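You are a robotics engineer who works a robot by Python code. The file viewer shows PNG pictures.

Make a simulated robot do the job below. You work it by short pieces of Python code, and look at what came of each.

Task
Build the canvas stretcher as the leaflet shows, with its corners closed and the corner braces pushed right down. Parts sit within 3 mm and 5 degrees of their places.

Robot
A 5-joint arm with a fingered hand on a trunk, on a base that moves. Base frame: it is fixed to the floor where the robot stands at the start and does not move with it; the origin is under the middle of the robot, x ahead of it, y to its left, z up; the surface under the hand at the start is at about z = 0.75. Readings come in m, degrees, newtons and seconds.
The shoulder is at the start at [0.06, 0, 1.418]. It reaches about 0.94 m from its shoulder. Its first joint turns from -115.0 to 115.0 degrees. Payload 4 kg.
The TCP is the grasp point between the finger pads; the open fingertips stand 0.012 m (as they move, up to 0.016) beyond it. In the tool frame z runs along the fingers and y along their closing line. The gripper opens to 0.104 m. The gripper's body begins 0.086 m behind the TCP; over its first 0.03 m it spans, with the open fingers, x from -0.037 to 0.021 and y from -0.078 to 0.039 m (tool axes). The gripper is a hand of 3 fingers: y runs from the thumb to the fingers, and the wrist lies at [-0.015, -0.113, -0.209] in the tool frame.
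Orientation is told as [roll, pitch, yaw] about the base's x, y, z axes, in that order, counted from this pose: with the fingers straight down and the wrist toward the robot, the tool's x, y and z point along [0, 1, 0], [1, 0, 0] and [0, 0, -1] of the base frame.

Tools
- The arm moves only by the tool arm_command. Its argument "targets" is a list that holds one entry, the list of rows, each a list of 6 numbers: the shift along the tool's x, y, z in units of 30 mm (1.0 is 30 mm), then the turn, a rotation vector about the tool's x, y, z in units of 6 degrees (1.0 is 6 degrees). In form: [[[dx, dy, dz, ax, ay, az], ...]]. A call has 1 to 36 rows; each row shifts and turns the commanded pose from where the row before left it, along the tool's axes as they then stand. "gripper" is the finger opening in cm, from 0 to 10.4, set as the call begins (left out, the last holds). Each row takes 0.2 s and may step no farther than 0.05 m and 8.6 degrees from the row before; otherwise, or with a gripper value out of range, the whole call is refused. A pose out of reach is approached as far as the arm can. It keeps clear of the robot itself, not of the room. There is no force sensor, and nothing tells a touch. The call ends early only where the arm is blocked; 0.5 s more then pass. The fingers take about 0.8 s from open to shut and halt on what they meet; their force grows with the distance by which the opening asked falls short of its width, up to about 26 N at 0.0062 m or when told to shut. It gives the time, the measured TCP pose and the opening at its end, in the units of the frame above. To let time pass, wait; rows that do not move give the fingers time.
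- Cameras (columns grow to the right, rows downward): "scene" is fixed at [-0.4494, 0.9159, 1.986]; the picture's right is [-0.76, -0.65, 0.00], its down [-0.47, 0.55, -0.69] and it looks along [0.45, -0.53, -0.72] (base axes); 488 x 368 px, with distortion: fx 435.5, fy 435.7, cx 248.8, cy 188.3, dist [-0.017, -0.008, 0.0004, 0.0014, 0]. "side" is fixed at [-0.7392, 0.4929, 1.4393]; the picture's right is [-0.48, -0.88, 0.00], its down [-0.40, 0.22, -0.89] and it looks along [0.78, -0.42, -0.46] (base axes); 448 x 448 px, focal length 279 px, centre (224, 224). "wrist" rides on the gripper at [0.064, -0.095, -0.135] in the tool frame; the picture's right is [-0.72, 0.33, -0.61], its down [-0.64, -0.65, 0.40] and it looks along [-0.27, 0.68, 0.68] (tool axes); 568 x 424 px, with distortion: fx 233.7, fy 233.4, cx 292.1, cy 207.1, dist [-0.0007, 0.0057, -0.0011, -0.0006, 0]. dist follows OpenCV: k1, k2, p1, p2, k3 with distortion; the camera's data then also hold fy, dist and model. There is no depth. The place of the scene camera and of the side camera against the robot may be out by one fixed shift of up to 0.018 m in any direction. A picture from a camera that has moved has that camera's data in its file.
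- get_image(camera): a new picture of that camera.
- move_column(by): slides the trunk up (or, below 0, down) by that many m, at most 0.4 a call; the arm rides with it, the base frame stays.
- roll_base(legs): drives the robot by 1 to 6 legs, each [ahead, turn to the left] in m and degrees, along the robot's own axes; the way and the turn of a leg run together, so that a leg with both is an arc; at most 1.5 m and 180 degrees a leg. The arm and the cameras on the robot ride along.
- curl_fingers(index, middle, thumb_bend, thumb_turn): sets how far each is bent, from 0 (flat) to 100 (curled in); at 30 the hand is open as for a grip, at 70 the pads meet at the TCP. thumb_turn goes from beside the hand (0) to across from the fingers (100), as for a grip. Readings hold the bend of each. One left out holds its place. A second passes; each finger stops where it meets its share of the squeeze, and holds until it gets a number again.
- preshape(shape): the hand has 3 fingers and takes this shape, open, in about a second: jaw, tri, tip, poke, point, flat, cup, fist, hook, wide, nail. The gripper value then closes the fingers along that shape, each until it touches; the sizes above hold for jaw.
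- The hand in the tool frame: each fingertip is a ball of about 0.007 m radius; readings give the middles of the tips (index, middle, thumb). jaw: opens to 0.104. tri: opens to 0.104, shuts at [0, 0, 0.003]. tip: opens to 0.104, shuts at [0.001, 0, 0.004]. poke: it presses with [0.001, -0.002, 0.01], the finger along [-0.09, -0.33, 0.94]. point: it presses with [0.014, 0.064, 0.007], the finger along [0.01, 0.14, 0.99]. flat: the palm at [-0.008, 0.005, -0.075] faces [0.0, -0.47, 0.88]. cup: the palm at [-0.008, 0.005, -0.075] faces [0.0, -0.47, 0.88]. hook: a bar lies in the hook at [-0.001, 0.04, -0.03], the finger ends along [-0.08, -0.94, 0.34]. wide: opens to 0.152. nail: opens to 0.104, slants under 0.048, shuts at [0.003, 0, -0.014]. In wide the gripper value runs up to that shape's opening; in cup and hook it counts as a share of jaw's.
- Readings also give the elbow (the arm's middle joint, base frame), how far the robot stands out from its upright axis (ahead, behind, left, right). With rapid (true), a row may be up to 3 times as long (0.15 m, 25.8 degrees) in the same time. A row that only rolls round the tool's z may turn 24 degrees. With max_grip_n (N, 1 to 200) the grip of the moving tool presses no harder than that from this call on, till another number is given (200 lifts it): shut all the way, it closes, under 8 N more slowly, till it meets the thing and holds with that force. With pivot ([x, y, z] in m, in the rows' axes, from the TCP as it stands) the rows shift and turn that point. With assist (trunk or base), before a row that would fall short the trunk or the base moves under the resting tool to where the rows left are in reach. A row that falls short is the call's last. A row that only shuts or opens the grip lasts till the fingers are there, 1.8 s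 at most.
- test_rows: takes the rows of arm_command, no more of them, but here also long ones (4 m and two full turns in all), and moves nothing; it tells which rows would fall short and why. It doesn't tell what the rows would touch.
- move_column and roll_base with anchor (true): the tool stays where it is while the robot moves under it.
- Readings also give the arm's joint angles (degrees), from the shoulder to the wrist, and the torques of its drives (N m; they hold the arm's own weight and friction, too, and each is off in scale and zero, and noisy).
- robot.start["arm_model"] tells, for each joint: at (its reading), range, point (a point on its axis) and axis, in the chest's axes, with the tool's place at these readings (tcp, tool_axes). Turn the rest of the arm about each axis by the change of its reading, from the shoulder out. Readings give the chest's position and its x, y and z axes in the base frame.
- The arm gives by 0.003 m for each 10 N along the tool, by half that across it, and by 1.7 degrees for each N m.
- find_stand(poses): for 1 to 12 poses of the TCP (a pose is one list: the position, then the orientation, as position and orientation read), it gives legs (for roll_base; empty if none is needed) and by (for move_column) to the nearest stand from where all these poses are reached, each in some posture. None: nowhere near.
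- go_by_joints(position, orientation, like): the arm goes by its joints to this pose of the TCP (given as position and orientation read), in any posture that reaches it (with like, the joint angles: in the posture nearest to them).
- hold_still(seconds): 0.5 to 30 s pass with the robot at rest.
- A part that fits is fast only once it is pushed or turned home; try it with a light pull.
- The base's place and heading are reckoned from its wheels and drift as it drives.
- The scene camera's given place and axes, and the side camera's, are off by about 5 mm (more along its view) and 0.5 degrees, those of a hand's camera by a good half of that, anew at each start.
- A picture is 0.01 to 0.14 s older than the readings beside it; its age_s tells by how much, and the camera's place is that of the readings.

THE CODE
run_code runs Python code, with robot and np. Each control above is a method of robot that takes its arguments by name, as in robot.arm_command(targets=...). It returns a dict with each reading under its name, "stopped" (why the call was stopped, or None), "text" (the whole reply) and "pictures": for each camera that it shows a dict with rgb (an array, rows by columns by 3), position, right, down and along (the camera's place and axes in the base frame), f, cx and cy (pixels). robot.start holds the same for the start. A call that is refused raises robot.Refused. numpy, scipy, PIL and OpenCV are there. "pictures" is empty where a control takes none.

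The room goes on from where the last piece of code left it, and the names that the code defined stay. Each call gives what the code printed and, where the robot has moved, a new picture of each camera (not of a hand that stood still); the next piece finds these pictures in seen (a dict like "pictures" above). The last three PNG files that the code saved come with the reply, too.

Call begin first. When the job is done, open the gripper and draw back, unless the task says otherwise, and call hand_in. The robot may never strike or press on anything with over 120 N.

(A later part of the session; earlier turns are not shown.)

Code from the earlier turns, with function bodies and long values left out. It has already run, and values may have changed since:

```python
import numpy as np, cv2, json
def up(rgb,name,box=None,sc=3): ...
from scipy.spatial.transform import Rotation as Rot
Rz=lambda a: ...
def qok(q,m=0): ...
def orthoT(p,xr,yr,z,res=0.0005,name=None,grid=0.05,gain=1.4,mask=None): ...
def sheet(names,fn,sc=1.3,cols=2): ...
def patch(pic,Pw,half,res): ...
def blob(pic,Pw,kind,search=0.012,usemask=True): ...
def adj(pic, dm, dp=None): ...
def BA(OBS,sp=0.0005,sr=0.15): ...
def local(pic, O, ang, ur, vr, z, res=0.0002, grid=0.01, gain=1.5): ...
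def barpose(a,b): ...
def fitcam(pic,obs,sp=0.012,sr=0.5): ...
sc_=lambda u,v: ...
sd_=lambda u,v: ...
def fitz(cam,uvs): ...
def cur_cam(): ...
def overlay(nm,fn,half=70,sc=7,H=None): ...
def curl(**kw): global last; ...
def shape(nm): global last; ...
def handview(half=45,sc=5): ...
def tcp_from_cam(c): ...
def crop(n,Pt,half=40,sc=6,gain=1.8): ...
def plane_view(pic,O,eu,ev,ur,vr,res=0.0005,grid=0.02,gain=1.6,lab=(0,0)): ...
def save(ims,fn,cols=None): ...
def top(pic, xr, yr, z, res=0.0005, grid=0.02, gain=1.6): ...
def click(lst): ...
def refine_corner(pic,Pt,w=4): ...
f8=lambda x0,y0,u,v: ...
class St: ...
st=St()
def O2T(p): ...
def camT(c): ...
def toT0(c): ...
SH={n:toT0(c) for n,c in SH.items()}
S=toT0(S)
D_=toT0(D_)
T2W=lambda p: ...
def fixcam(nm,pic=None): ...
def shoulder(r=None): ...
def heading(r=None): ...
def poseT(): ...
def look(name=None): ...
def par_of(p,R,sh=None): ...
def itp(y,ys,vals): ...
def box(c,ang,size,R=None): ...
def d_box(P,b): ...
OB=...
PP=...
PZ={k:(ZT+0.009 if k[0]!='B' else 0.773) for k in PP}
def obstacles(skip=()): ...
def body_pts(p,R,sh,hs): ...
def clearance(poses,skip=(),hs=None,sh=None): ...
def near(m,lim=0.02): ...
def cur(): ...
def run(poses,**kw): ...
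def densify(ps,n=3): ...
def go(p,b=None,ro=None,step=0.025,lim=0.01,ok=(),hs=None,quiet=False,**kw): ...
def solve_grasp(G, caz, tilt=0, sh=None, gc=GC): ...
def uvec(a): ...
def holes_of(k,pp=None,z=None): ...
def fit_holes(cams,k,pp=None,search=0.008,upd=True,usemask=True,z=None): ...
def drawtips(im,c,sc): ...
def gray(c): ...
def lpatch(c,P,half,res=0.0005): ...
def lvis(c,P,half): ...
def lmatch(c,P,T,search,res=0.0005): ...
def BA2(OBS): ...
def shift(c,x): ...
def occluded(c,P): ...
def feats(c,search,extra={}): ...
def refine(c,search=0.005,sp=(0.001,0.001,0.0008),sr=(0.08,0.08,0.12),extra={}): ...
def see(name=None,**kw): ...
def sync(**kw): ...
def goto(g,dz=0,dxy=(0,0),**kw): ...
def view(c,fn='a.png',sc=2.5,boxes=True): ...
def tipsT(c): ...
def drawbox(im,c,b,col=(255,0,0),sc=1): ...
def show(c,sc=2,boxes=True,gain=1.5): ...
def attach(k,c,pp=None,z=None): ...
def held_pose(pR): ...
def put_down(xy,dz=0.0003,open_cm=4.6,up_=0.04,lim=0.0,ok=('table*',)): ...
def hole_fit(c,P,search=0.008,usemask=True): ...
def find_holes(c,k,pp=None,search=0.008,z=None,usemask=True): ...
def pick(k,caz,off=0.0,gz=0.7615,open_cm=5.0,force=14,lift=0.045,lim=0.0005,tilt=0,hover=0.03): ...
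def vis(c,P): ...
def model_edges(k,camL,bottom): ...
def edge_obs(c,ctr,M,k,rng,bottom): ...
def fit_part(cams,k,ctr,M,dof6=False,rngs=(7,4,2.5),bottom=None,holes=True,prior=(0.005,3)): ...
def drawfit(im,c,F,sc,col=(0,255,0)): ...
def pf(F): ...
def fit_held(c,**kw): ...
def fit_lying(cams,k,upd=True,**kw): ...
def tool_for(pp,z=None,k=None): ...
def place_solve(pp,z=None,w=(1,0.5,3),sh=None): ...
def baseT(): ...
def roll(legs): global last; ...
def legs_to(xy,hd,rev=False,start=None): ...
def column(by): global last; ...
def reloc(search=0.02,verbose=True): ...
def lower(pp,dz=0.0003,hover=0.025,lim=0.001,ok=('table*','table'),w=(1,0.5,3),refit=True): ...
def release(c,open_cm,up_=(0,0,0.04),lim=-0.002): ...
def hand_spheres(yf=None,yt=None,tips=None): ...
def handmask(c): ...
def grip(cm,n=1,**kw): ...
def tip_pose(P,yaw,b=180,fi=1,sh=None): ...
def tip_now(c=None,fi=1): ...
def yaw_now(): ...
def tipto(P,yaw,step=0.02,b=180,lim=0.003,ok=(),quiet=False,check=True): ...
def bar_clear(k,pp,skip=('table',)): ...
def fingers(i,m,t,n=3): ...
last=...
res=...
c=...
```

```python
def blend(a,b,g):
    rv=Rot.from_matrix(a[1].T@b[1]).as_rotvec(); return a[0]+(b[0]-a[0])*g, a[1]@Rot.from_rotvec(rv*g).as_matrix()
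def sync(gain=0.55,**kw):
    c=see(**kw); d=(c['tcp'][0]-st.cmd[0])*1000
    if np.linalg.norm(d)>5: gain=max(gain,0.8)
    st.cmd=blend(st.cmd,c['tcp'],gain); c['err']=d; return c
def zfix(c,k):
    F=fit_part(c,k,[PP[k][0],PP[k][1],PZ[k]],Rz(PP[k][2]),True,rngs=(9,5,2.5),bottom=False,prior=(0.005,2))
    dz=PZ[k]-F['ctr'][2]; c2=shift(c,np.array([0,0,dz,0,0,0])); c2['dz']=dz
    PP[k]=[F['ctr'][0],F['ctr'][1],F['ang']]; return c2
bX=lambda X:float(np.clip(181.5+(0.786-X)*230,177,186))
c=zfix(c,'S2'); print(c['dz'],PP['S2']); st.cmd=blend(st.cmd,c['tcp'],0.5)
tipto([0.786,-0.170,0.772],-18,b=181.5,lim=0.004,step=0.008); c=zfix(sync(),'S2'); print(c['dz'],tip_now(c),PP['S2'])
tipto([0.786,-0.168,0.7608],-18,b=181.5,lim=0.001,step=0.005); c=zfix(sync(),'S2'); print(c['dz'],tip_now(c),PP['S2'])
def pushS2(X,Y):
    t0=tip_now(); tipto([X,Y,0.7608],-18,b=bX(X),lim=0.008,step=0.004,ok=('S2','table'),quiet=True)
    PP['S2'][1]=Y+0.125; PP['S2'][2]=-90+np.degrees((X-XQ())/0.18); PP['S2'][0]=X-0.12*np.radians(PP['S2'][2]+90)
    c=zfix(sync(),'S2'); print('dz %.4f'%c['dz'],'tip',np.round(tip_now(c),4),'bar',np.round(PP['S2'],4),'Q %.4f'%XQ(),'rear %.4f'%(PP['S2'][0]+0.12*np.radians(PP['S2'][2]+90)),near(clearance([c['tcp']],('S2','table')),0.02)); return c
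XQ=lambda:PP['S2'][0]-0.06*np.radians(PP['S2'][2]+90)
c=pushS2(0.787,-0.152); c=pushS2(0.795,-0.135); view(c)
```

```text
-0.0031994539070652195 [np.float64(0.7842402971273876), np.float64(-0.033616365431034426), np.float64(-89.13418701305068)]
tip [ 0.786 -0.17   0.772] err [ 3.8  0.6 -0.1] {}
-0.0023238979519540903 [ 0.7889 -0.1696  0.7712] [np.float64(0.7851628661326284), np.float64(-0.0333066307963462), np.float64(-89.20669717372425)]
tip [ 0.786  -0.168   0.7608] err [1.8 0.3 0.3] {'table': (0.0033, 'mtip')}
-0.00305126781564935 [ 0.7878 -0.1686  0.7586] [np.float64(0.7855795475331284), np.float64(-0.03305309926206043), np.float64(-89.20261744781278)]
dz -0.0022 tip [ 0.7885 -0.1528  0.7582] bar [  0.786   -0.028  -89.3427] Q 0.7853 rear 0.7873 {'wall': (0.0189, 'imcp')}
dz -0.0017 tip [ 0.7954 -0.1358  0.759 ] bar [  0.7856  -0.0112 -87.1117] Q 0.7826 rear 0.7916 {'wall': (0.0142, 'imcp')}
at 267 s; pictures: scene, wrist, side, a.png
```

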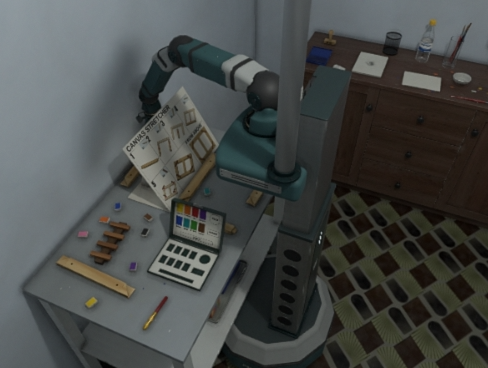

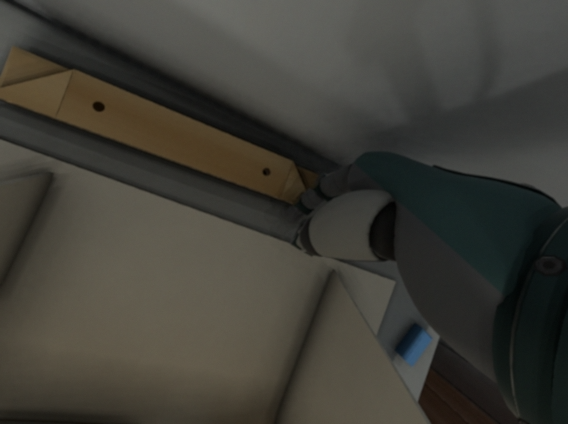

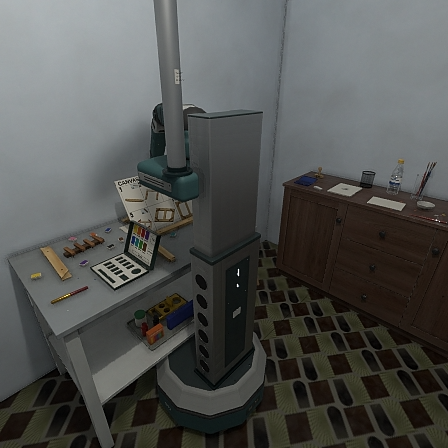

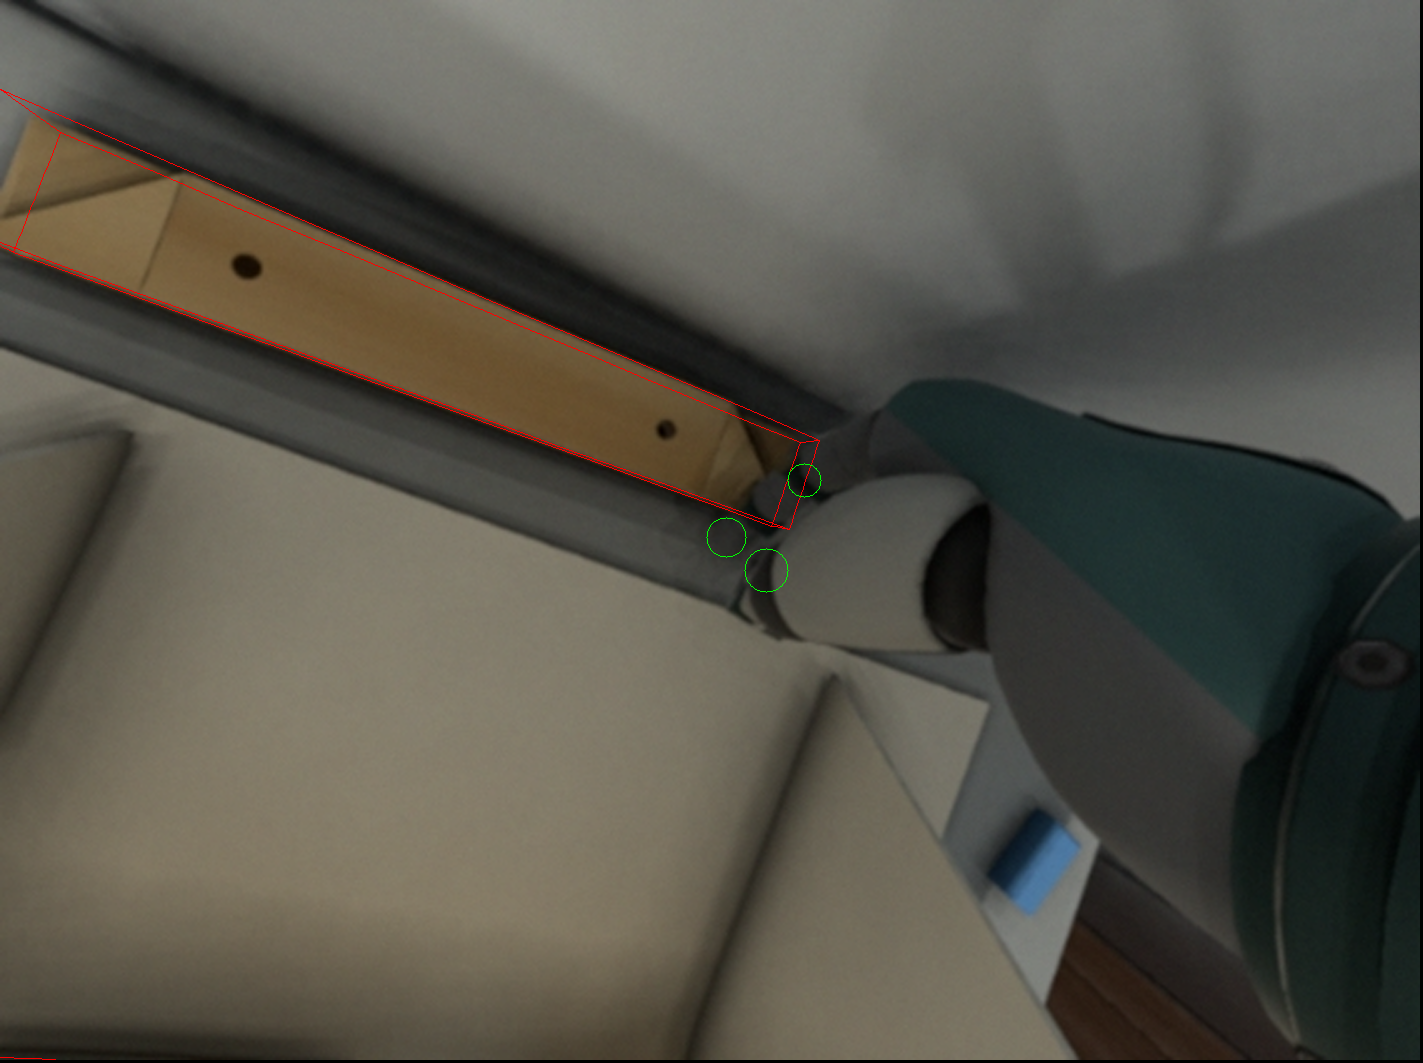

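```python
print(last['bend'],last['fingertips'])
up(np.clip(c['rgb']*2.8,0,255).astype(np.uint8),'b.png',(250,140,410,290),7)
```

```text
[46.0, 15.0, 100.0, 93.0] [[0.0067, 0.0375, 0.0036], [-0.0105, 0.0842, -0.0022], [-0.004, 0.023, -0.0124]]
at 267 s; pictures: b.png
```

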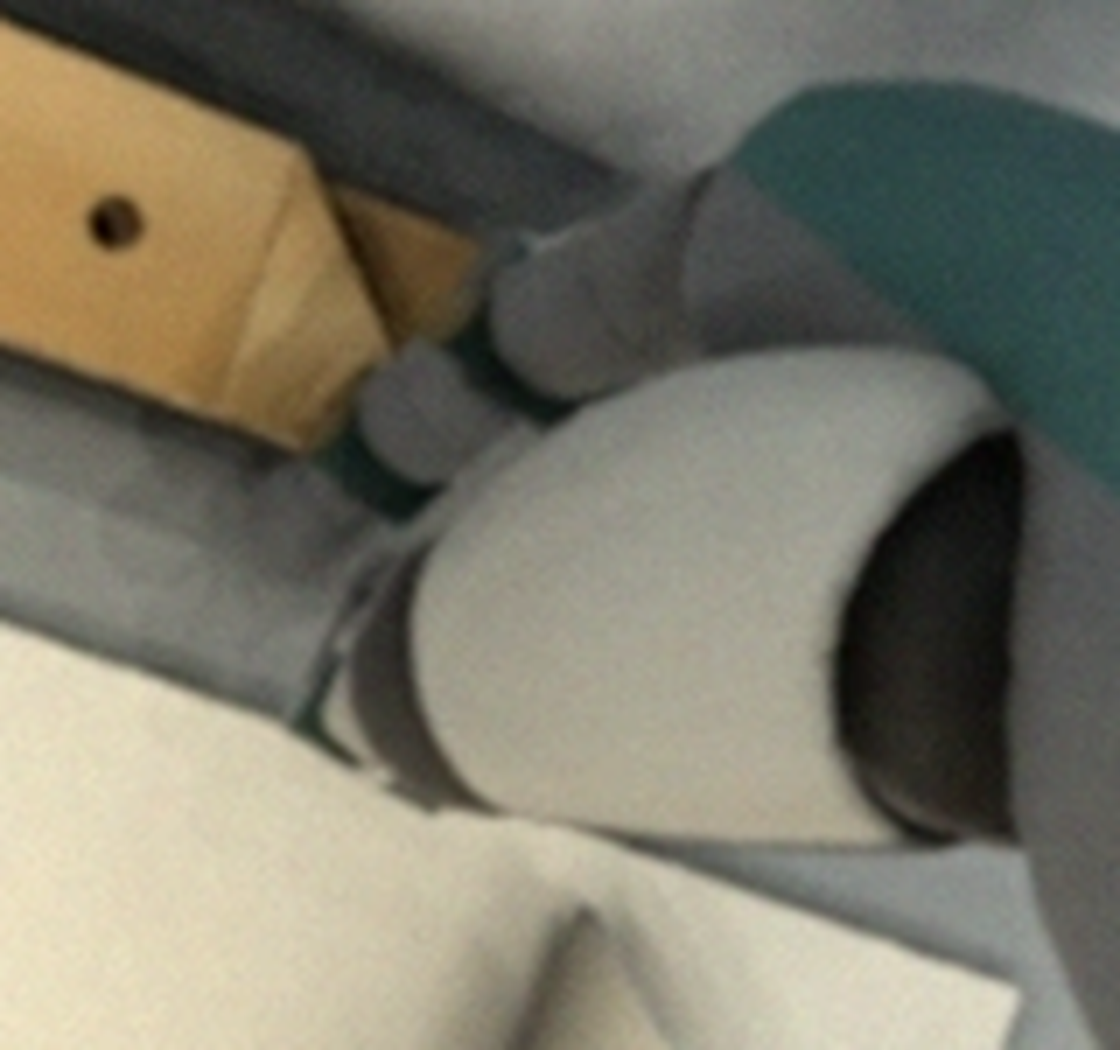

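```python
for Y in(-0.115,-0.095,-0.075,-0.055):
    rear=PP['S2'][0]+0.12*np.radians(PP['S2'][2]+90); off=tip_now()[0]-rear
    dl=np.clip((XQ()-0.002-0.7755)/0.05,-0.07,0.07); X=float(np.clip(XQ()-0.001+0.18*dl+off,tip_now()[0]-0.008,0.796))
    c=pushS2(X,Y)
view(c)
```

```text
dz -0.0023 tip [ 0.7958 -0.1155  0.7596] bar [  0.7843   0.0068 -87.6306] Q 0.7818 rear 0.7893 {'wall': (0.0149, 'imcp')}
dz -0.0027 tip [ 0.7948 -0.0949  0.7585] bar [  0.7828   0.0312 -88.7617] Q 0.7815 rear 0.7854 {'wall': (0.0161, 'imcp')}
dz -0.0020 tip [ 0.796  -0.0751  0.7582] bar [  0.7801   0.0493 -87.2447] Q 0.7772 rear 0.7859 {'wall': (0.0148, 'imcp')}
dz -0.0015 tip [ 0.7872 -0.0561  0.7586] bar [  0.7778   0.0694 -89.0294] Q 0.7768 rear 0.7798 {}
at 274 s; pictures: scene, wrist, side, a.png
```

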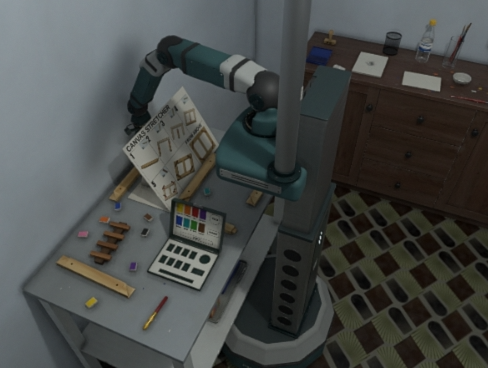

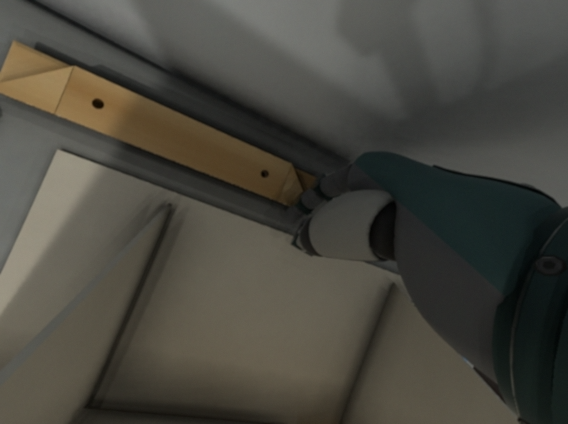

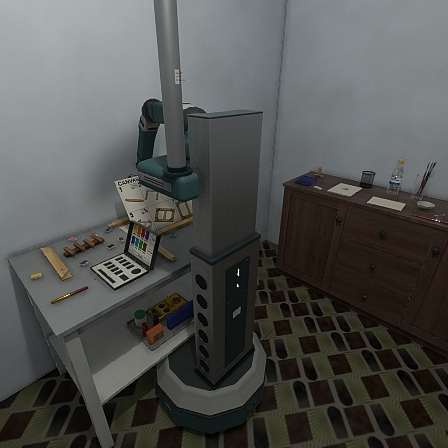

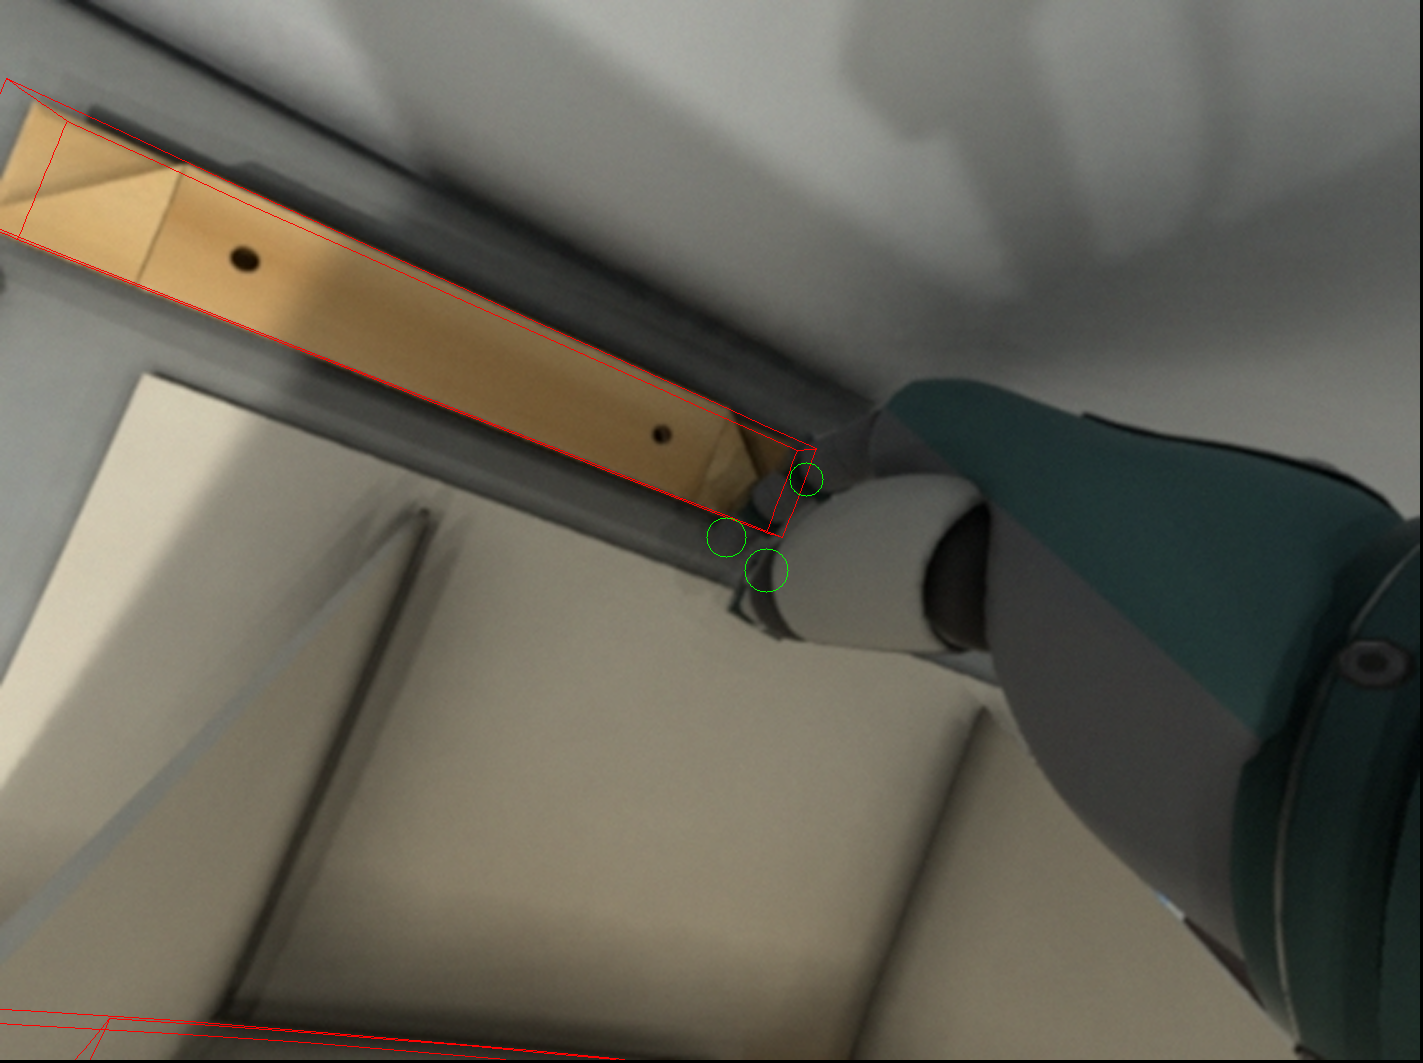

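```python
for Y in(-0.038,-0.021,-0.006):
    rear=PP['S2'][0]+0.12*np.radians(PP['S2'][2]+90); off=tip_now()[0]-rear
    dl=np.clip((XQ()-0.7775)/0.06-0.012,-0.04,0.02); X=float(np.clip(XQ()+0.18*dl+off,tip_now()[0]-0.008,tip_now()[0]+0.005))
    c=pushS2(X,Y)
t=tip_now(); tipto([t[0],t[1]-0.008,0.765],-18,b=bX(t[0]),check=False,step=0.005); tipto([0.783,t[1]-0.008,0.80],-18,b=182,lim=0.002,step=0.01); c=sync()
tipto([0.783,0.04,0.805],-18,b=182,lim=0.012); c=sync(); SH['e1']=c; print(c['n'],c['dx']); fit_lying(c,'S2'); view(c)
```

```text
dz -0.0019 tip [ 0.7815 -0.0365  0.7597] bar [  0.777    0.0882 -90.3524] Q 0.7774 rear 0.7762 {}
dz -0.0014 tip [ 0.7796 -0.0208  0.7598] bar [  0.776    0.1036 -90.4893] Q 0.7765 rear 0.7749 {}
dz -0.0015 tip [ 0.7755 -0.0069  0.7597] bar [  0.774    0.1181 -91.3964] Q 0.7755 rear 0.7711 {}
tip [ 0.7756 -0.0145  0.765 ] err [0.9 0.2 1.2] {'S2': (-0.0012, 'mtip'), 'table': (0.0042, 'mtip')}
tip [ 0.783  -0.0145  0.8   ] err [1.  0.2 0.7] {'S2': (0.0054, 'mtip')}
tip [0.783 0.04  0.805] err [ 0.2 -0.  -2.4] {}
3 [-0.0006 -0.0012 -0.0001 -0.0002 -0.      0.001 ]
S2 [0.7743 0.1174 0.7597] ang -91.16 tilt [0. 0.] n 87 1 med 0.26 sd [0.08 0.16 0.01 0.   0.   0.07]
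at 281 s; pictures: scene, wrist, side, a.png
```

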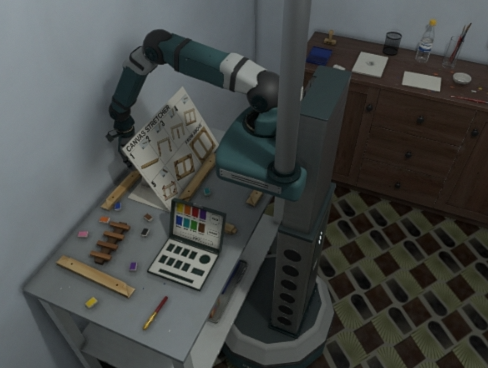

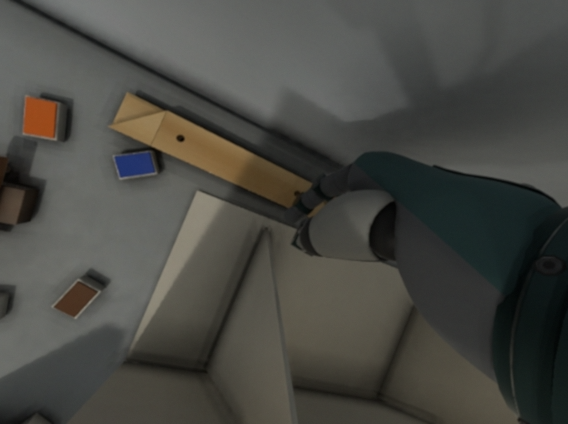

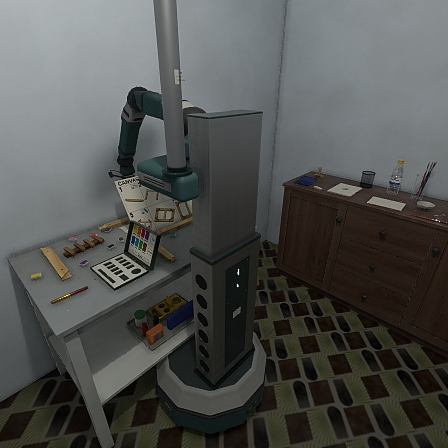

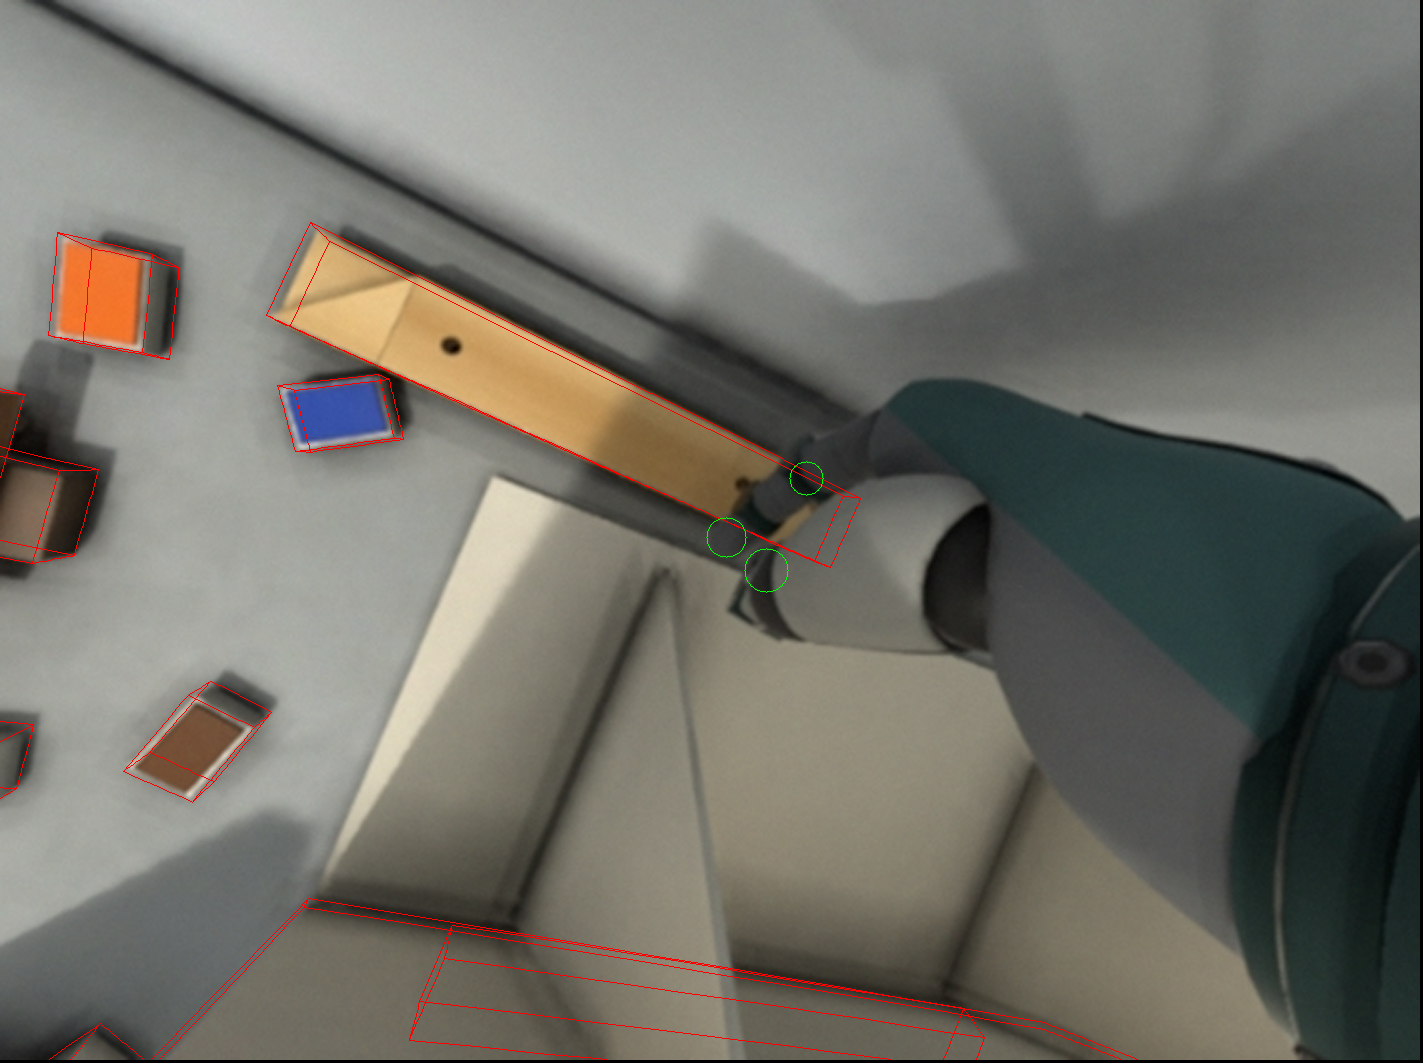

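```python
tipto([0.783,0.15,0.815],-18,b=181,lim=0.012); c=sync()
tipto([0.775,0.26,0.86],-18,b=180,lim=0.012); c=sync()
tipto([0.60,0.28,1.02],-10,b=175,lim=0.015); c=sync()
shape('jaw'); st.tips=None; grip(4.4)
LEGS={'FL':box([0.272,0.575,0.365],0,(0.046,0.046,0.73)),'FR':box([0.272,-0.312,0.365],0,(0.046,0.046,0.73)),'BL':box([0.775,0.575,0.365],0,(0.046,0.046,0.73)),'shelf':box([0.5235,0.132,0.29],0,(0.55,0.90,0.018))}
ims=[]
for cam,crop_ in((D_,(0,240,260,448)),(S,(60,150,320,368))):
    im=show(cam,3.2,False,1.8)
    for b in LEGS.values(): drawbox(im,cam,b,(255,0,0),3.2)
    ims.append(im[int(crop_[1]*3.2):int(crop_[3]*3.2),int(crop_[0]*3.2):int(crop_[2]*3.2)])
save(ims,'a.png')
```

```text
tip [0.783 0.15  0.815] err [ 0.2  1.1 -1.1] {}
tip [0.775 0.26  0.86 ] err [ 1.8 -0.6 -1.8] {}
tip [0.6  0.28 1.02] err [-0.8  0.7  2.3] {}
at 290 s; pictures: scene, wrist, side, a.png
```

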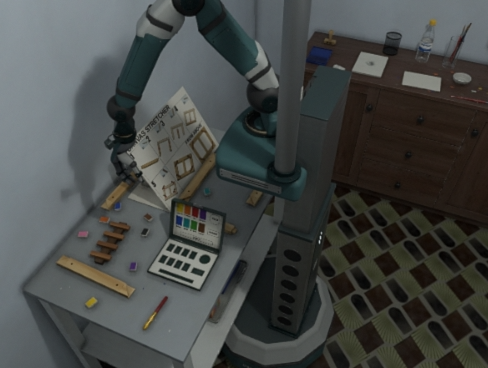

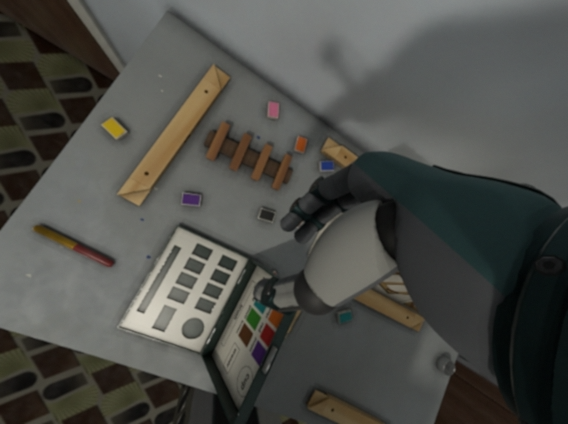

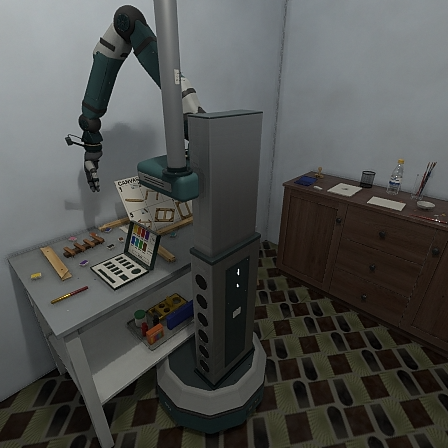

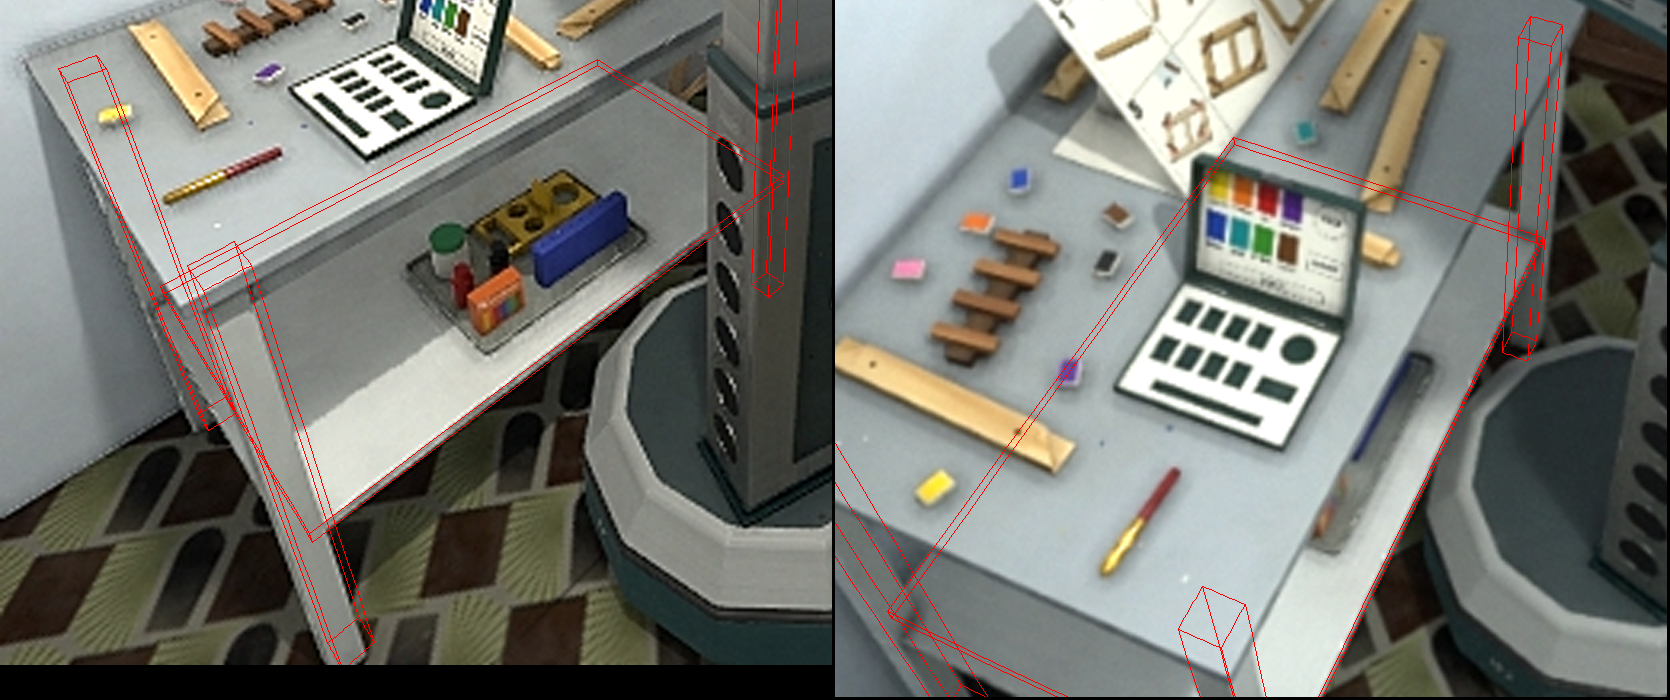

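```python
ROOM={'FL':box([0.263,0.586,0.365],0,(0.048,0.048,0.73)),'FR':box([0.263,-0.322,0.365],0,(0.048,0.048,0.73)),'BL':box([0.785,0.586,0.365],0,(0.048,0.048,0.73)),'BR':box([0.785,-0.322,0.365],0,(0.048,0.048,0.73)),
'wall':OB['wall'],'dresser':box([0.0,-1.16,0.45],0,(1.2,0.46,0.9)),'stool':box([0.57,-0.58,0.25],0,(0.36,0.36,0.5))}
COL=np.array([[x,y,0.74] for x in(-0.165,-0.1,-0.036) for y in np.linspace(-0.135,0.135,5)])
def check_legs(legs,start=None):
    b,h=start or baseT(); b=np.r_[b,0]; b0=b.copy(); h0=h; m={}; nm,P,rr=body_pts(*st.cmd,shoulder(),hand_spheres()); PL=(P-b0)@Rz(h0); ob=obstacles(); ob['dtop']=box([0,-1.2,0.6],0,(1.2,0.5,1.2))
    def upd(k,v): m[k]=min(m.get(k,9),round(float(v),3))
    for L,a in legs:
        n=int(max(abs(L)/0.02,abs(a)/3,1))+1
        for _ in range(n):
            b=b+L/n*uvec(h+a/n/2); h+=a/n
            for k,bx in ROOM.items(): upd('base-'+k,d_box(b[None]+[0,0,0.1],bx)[0]-0.288)
            upd('col-table',d_box(b+COL@Rz(h).T,OB['table']).min()); Pw=b+PL@Rz(h).T
            for k,bx in ob.items(): upd('arm-'+k,(d_box(Pw,bx)-rr).min())
    return {k:v for k,v in m.items() if v<0.06},np.round(b[:2],3),round(h,1)
def drive(legs,lim=0.012):
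    m,b,h=check_legs(legs); print(np.round(legs,3).tolist(),m,b,h)
    if m and min(m.values())<lim: raise ValueError('path too close')
    for i in range(0,len(legs),6): roll(legs[i:i+6])
    if last['stopped']: raise RuntimeError('base stopped')
go([0.56,0.22,1.04],155,0); c=sync()
b,h=baseT(); lg=[(-0.15,0)]+legs_to((0.0,0.365),-14,True,(b-0.15*uvec(h)[:2],h))
drive(lg); c=reloc(0.02); print(shoulder(),baseT())
res=[]
for shz in(1.15,1.2,1.25):
  sh=shoulder(); sh[2]=shz
  for Yg in(0.162,0.167,0.172,0.177):
    for tilt in(-4,-7,-10):
        G=np.array([PP['S2'][0],PP['S2'][1],0.7615+0.0002*-tilt])-(Yg-PP['S2'][1])*uvec(PP['S2'][2]); g=solve_grasp(G,PP['S2'][2]+90,tilt,sh)
        if not qok(g['q']): continue
        m=clearance([(g['p'],g['R'])],('S2','table'),hand_spheres(0.028,0.028),sh); res.append((min(v[0] for v in m.values()),shz,Yg,tilt,round(g['q'][3]),round(g['lean'],1),near(m,0.015)))
res.sort(key=lambda r:-r[0])
for r in res[:12]: print(r)
view(c)
```

```text
at [0.56 0.22 1.04] b 155.0 ro 0.0 err mm [1.3 1.6 0.1] deg [ 0.1 -0.  -0.2] w 0.0432 {}
[[-0.15, 0.0], [0.0, -90.105], [-0.31, 0.0], [0.0, 76.085]] {'base-FL': 0.022} [0.    0.365] -14.0
BASE STOPPED stopped in leg 4: the robot was blocked (the scanner: something stands in the base's way); the commanded pose is now the measured one
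base [0.007 0.358] -59.1
Traceback (most recent call last):
  File "code56", line 23, in <module>
    drive(lg); c=reloc(0.02); print(shoulder(),baseT())
    ~~~~~^^^^
  File "code56", line 20, in drive
    if last['stopped']: raise RuntimeError('base stopped')
                        ^^^^^^^^^^^^^^^^^^^^^^^^^^^^^^^^^^
RuntimeError: base stopped
at 305 s; pictures: scene, wrist, side
```

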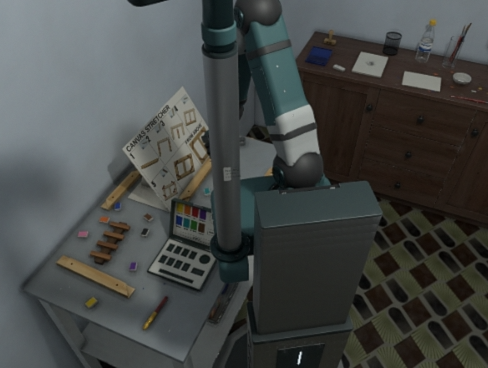

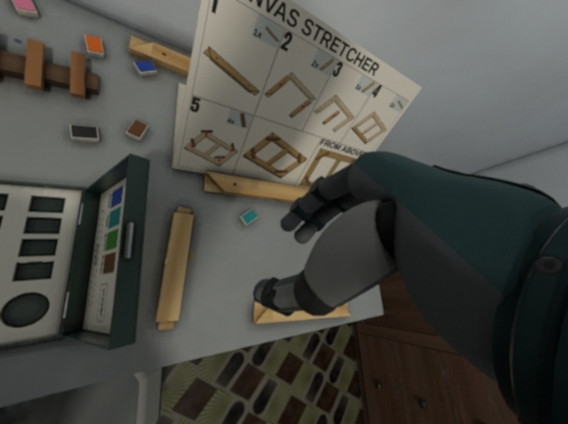

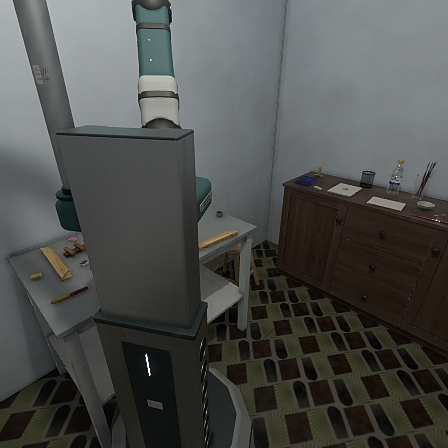

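```python
print(last['text'])
c=reloc(0.025); print(shoulder(),baseT(),check_legs([(0,1)]))
def scanS2(sh0):
  res=[]
  for shz in(1.15,1.22):
    sh=np.array([sh0[0],sh0[1],shz])
    for Yg in(0.164,0.169,0.174,0.179):
      for tilt in(-4,-7,-10):
        for sk in(0,3):
          G=np.array([PP['S2'][0],PP['S2'][1],0.7615+0.0002*-tilt])-(Yg-PP['S2'][1])*uvec(PP['S2'][2]); g=solve_grasp(G,PP['S2'][2]+90+sk,tilt,sh)
          if not qok(g['q']): continue
          m=clearance([(g['p'],g['R'])],('S2','table'),hand_spheres(0.028,0.028),sh); res.append((min(v[0] for v in m.values()),shz,Yg,tilt,sk,round(g['q'][3]),round(g['lean'],1),near(m,0.015)))
  res.sort(key=lambda r:-r[0]); print(sh0)
  for r in res[:5]: print('  ',r)
scanS2(shoulder()); scanS2([0.04,0.345]); scanS2([0.025,0.38])
```

```text
clock: 305.4
position: [0.3126, 0.198, 1.0387]
orientation: [0.1, 11.7, -18.5]
gripper_width: 0.0432
shape: jaw
bend: [53.0, 53.0, 54.0, 100.0]
fingertips: [[0.0065, 0.0283, 0.0039], [-0.0108, 0.0291, 0.0041], [0.0, -0.0296, 0.0027]]
joint angles: [-23.1, 25.9, 0.0, 137.5, 0.0, -8.6, 0.3]
joint torques: [-0.45, -12.9, -0.34, -3.38, -0.02, -0.54, -0.04]
elbow: [0.1134, 0.2443, 1.5968]
trunk travel left (down, up): [-0.821, 0.169]
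robot x, y, heading: [-0.1015, 0.3448, -41.6]
stands out: [0.482, 0.286, 0.326, 0.326]
chest position: [-0.105, 0.3429, 1.3079]
chest axes: [[0.7516, -0.6596, 0.0], [0.6596, 0.7516, -0.0001], [0.0001, 0.0001, 1.0]]
stopped in leg 4: the robot was blocked (the scanner: something stands in the base's way); the commanded pose is now the measured one
reloc [-4.   2.5 -0.3] [ 0.12 -0.09  0.52] 37 0.11
reloc [-0.1 -0.  -0.3] [ 0.12 -0.1   0.01] 37 0.12
[0.0313 0.3061 1.3079] (array([-0.    ,  0.3573]), np.float64(-58.52320941318148)) ({'base-FL': 0.027}, array([-0.   ,  0.357]), np.float64(-57.5))
[0.0313 0.3061 1.3079]
   (0.0067, 1.15, 0.174, -10, 3, 61, np.float64(-11.2), {'blue': (0.0067, 'tip_j'), 'leaf': (0.0084, 'body'), 'wall': (0.0084, 'ipip'), 'plate': (0.0126, 'ttip')})
   (0.0067, 1.22, 0.174, -10, 3, 50, np.float64(-11.2), {'blue': (0.0067, 'tip_j'), 'leaf': (0.0084, 'body'), 'wall': (0.0084, 'ipip'), 'plate': (0.0126, 'ttip')})
   (0.0062, 1.15, 0.174, -7, 3, 58, np.float64(-10.7), {'wall': (0.0062, 'mpip'), 'blue': (0.008, 'tip_j'), 'leaf': (0.0085, 'wrist'), 'plate': (0.0127, 'ttip')})
   (0.0062, 1.22, 0.174, -7, 3, 46, np.float64(-10.7), {'wall': (0.0062, 'mpip'), 'blue': (0.008, 'tip_j'), 'leaf': (0.0085, 'wrist'), 'plate': (0.0127, 'ttip')})
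   (0.0061, 1.15, 0.174, -10, 0, 60, np.float64(-8.5), {'blue': (0.0061, 'tip_j'), 'leaf': (0.0067, 'body'), 'wall': (0.0078, 'ipip'), 'plate': (0.0136, 'ttip')})
[0.04, 0.345]
   (0.0085, 1.15, 0.169, -10, 3, 61, np.float64(-14.3), {'wall': (0.0085, 'ipip'), 'plate': (0.0094, 'ttip'), 'blue': (0.0094, 'tip_j'), 'leaf': (0.0122, 'body')})
   (0.0085, 1.22, 0.169, -10, 3, 50, np.float64(-14.3), {'wall': (0.0085, 'ipip'), 'plate': (0.0094, 'ttip'), 'blue': (0.0094, 'tip_j'), 'leaf': (0.0122, 'body')})
   (0.0078, 1.15, 0.169, -10, 0, 61, np.float64(-11.5), {'wall': (0.0078, 'ipip'), 'blue': (0.0087, 'tip_j'), 'plate': (0.0102, 'ttip'), 'leaf': (0.0103, 'body')})
   (0.0078, 1.22, 0.169, -10, 0, 49, np.float64(-11.5), {'wall': (0.0078, 'ipip'), 'blue': (0.0087, 'tip_j'), 'plate': (0.0102, 'ttip'), 'leaf': (0.0103, 'body')})
   (0.0073, 1.15, 0.164, -10, 3, 61, np.float64(-14.6), {'plate': (0.0073, 'ttip'), 'wall': (0.0086, 'ipip'), 'leaf': (0.0088, 'body'), 'blue': (0.0134, 'tip_j')})
[0.025, 0.38]
   (0.0084, 1.15, 0.169, -10, 3, 52, np.float64(-16.4), {'wall': (0.0084, 'ipip'), 'blue': (0.0087, 'tip_j'), 'plate': (0.0094, 'ttip')})
   (0.0084, 1.22, 0.169, -10, 3, 38, np.float64(-16.4), {'wall': (0.0084, 'ipip'), 'blue': (0.0087, 'tip_j'), 'plate': (0.0094, 'ttip')})
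   (0.0077, 1.15, 0.164, -10, 0, 51, np.float64(-13.9), {'wall': (0.0077, 'ipip'), 'plate': (0.0078, 'ttip'), 'blue': (0.0119, 'tip_j'), 'leaf': (0.0124, 'body')})
   (0.0077, 1.15, 0.169, -10, 0, 51, np.float64(-13.6), {'wall': (0.0077, 'ipip'), 'blue': (0.008, 'tip_j'), 'plate': (0.0103, 'ttip')})
   (0.0077, 1.22, 0.164, -10, 0, 36, np.float64(-13.9), {'wall': (0.0077, 'ipip'), 'plate': (0.0078, 'ttip'), 'blue': (0.0119, 'tip_j'), 'leaf': (0.0124, 'body')})
at 305 s; pictures: none, as the robot has not moved
```

```python
go([0.50,0.27,1.08],145,-5); column(-0.09); c=sync(1.0)
def gS2(Yg=0.173,tilt=-6,sk=2,dx=-0.001):
    G=np.array([PP['S2'][0]+dx,PP['S2'][1],0.7616])-(Yg-PP['S2'][1])*uvec(PP['S2'][2]); return solve_grasp(G,PP['S2'][2]+90+sk,tilt)
g=gS2(); print(g['q'],g['b'],g['ro'])
goto(g,0.12,(-0.02,0.07),lim=0.015); c=reloc(0.006); fit_lying(c,'S2'); g=gS2()
goto(g,0.05,(-0.004,0.025),lim=0.006,step=0.015); c=sync(); print(c['err'],c['n'],c['dx']); fit_lying(c,'S2'); g=gS2()
goto(g,0.022,(-0.001,0.002),lim=0.003,step=0.008); c=sync(); print(c['err'],c['n'],c['dx']); fit_lying(c,'S2',False); print(near(clearance([c['tcp']]))); view(c)
```

```text
at [0.5  0.27 1.08] b 145.0 ro -5.0 err mm [ 0.9  0.2 -1.8] deg [-0.2  0.1  0.1] w 0.0432 {}
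chest z 1.2177 None
[-48.0084  89.2942   0.      45.6024   0.       1.1359 -14.1851] 136.03249810110827 -14.18511930925277
at [0.754  0.2446 0.885 ] b 136.0 ro -14.2 err mm [-1.9 -0.4 -0.5] deg [ 0.2  0.1 -0.3] w 0.0432 {}
reloc [1.5 0.7 2.5] [0.01 0.01 0.08] 4 0.16
reloc [ 0.  -0.   2.5] [ 0.01  0.01 -0.01] 4 0.12
S2 [0.7746 0.1167 0.7597] ang -91.36 tilt [0. 0.] n 102 2 med 0.12 sd [0.07 0.16 0.01 0.   0.   0.06]
at [0.7706 0.1996 0.815 ] b 136.1 ro -14.0 err mm [ 0.5  1.7 -4.2] deg [-0.1  0.2  0.2] w 0.0432 {}
[ 0.8335  0.9067 -2.5115] 3 [-0.0005 -0.     -0.0002  0.0001 -0.     -0.0002]
S2 [0.7746 0.1166 0.7597] ang -91.40 tilt [-0.  0.] n 86 1 med 0.12 sd [0.07 0.17 0.01 0.   0.   0.05]
at [0.7736 0.1766 0.787 ] b 136.1 ro -13.9 err mm [-1.   1.3 -2.4] deg [-0.1 -0.3  0.1] w 0.0429 {'leaf': (0.0042, 'body'), 'wall': (0.0065, 'ipip')}
[ 0.2628  1.4723 -1.5205] 2 [ 0.0005  0.      0.0002  0.      0.     -0.    ]
S2 [0.7747 0.1167 0.7597] ang -91.40 tilt [0. 0.] n 84 2 med 0.13 sd [0.06 0.13 0.01 0.   0.   0.05]
{'leaf': (0.0061, 'body'), 'wall': (0.0064, 'ipip'), 'S2': (0.0091, 'ttip'), 'blue': (0.0147, 'ttip')}
at 316 s; pictures: scene, wrist, side, a.png
```

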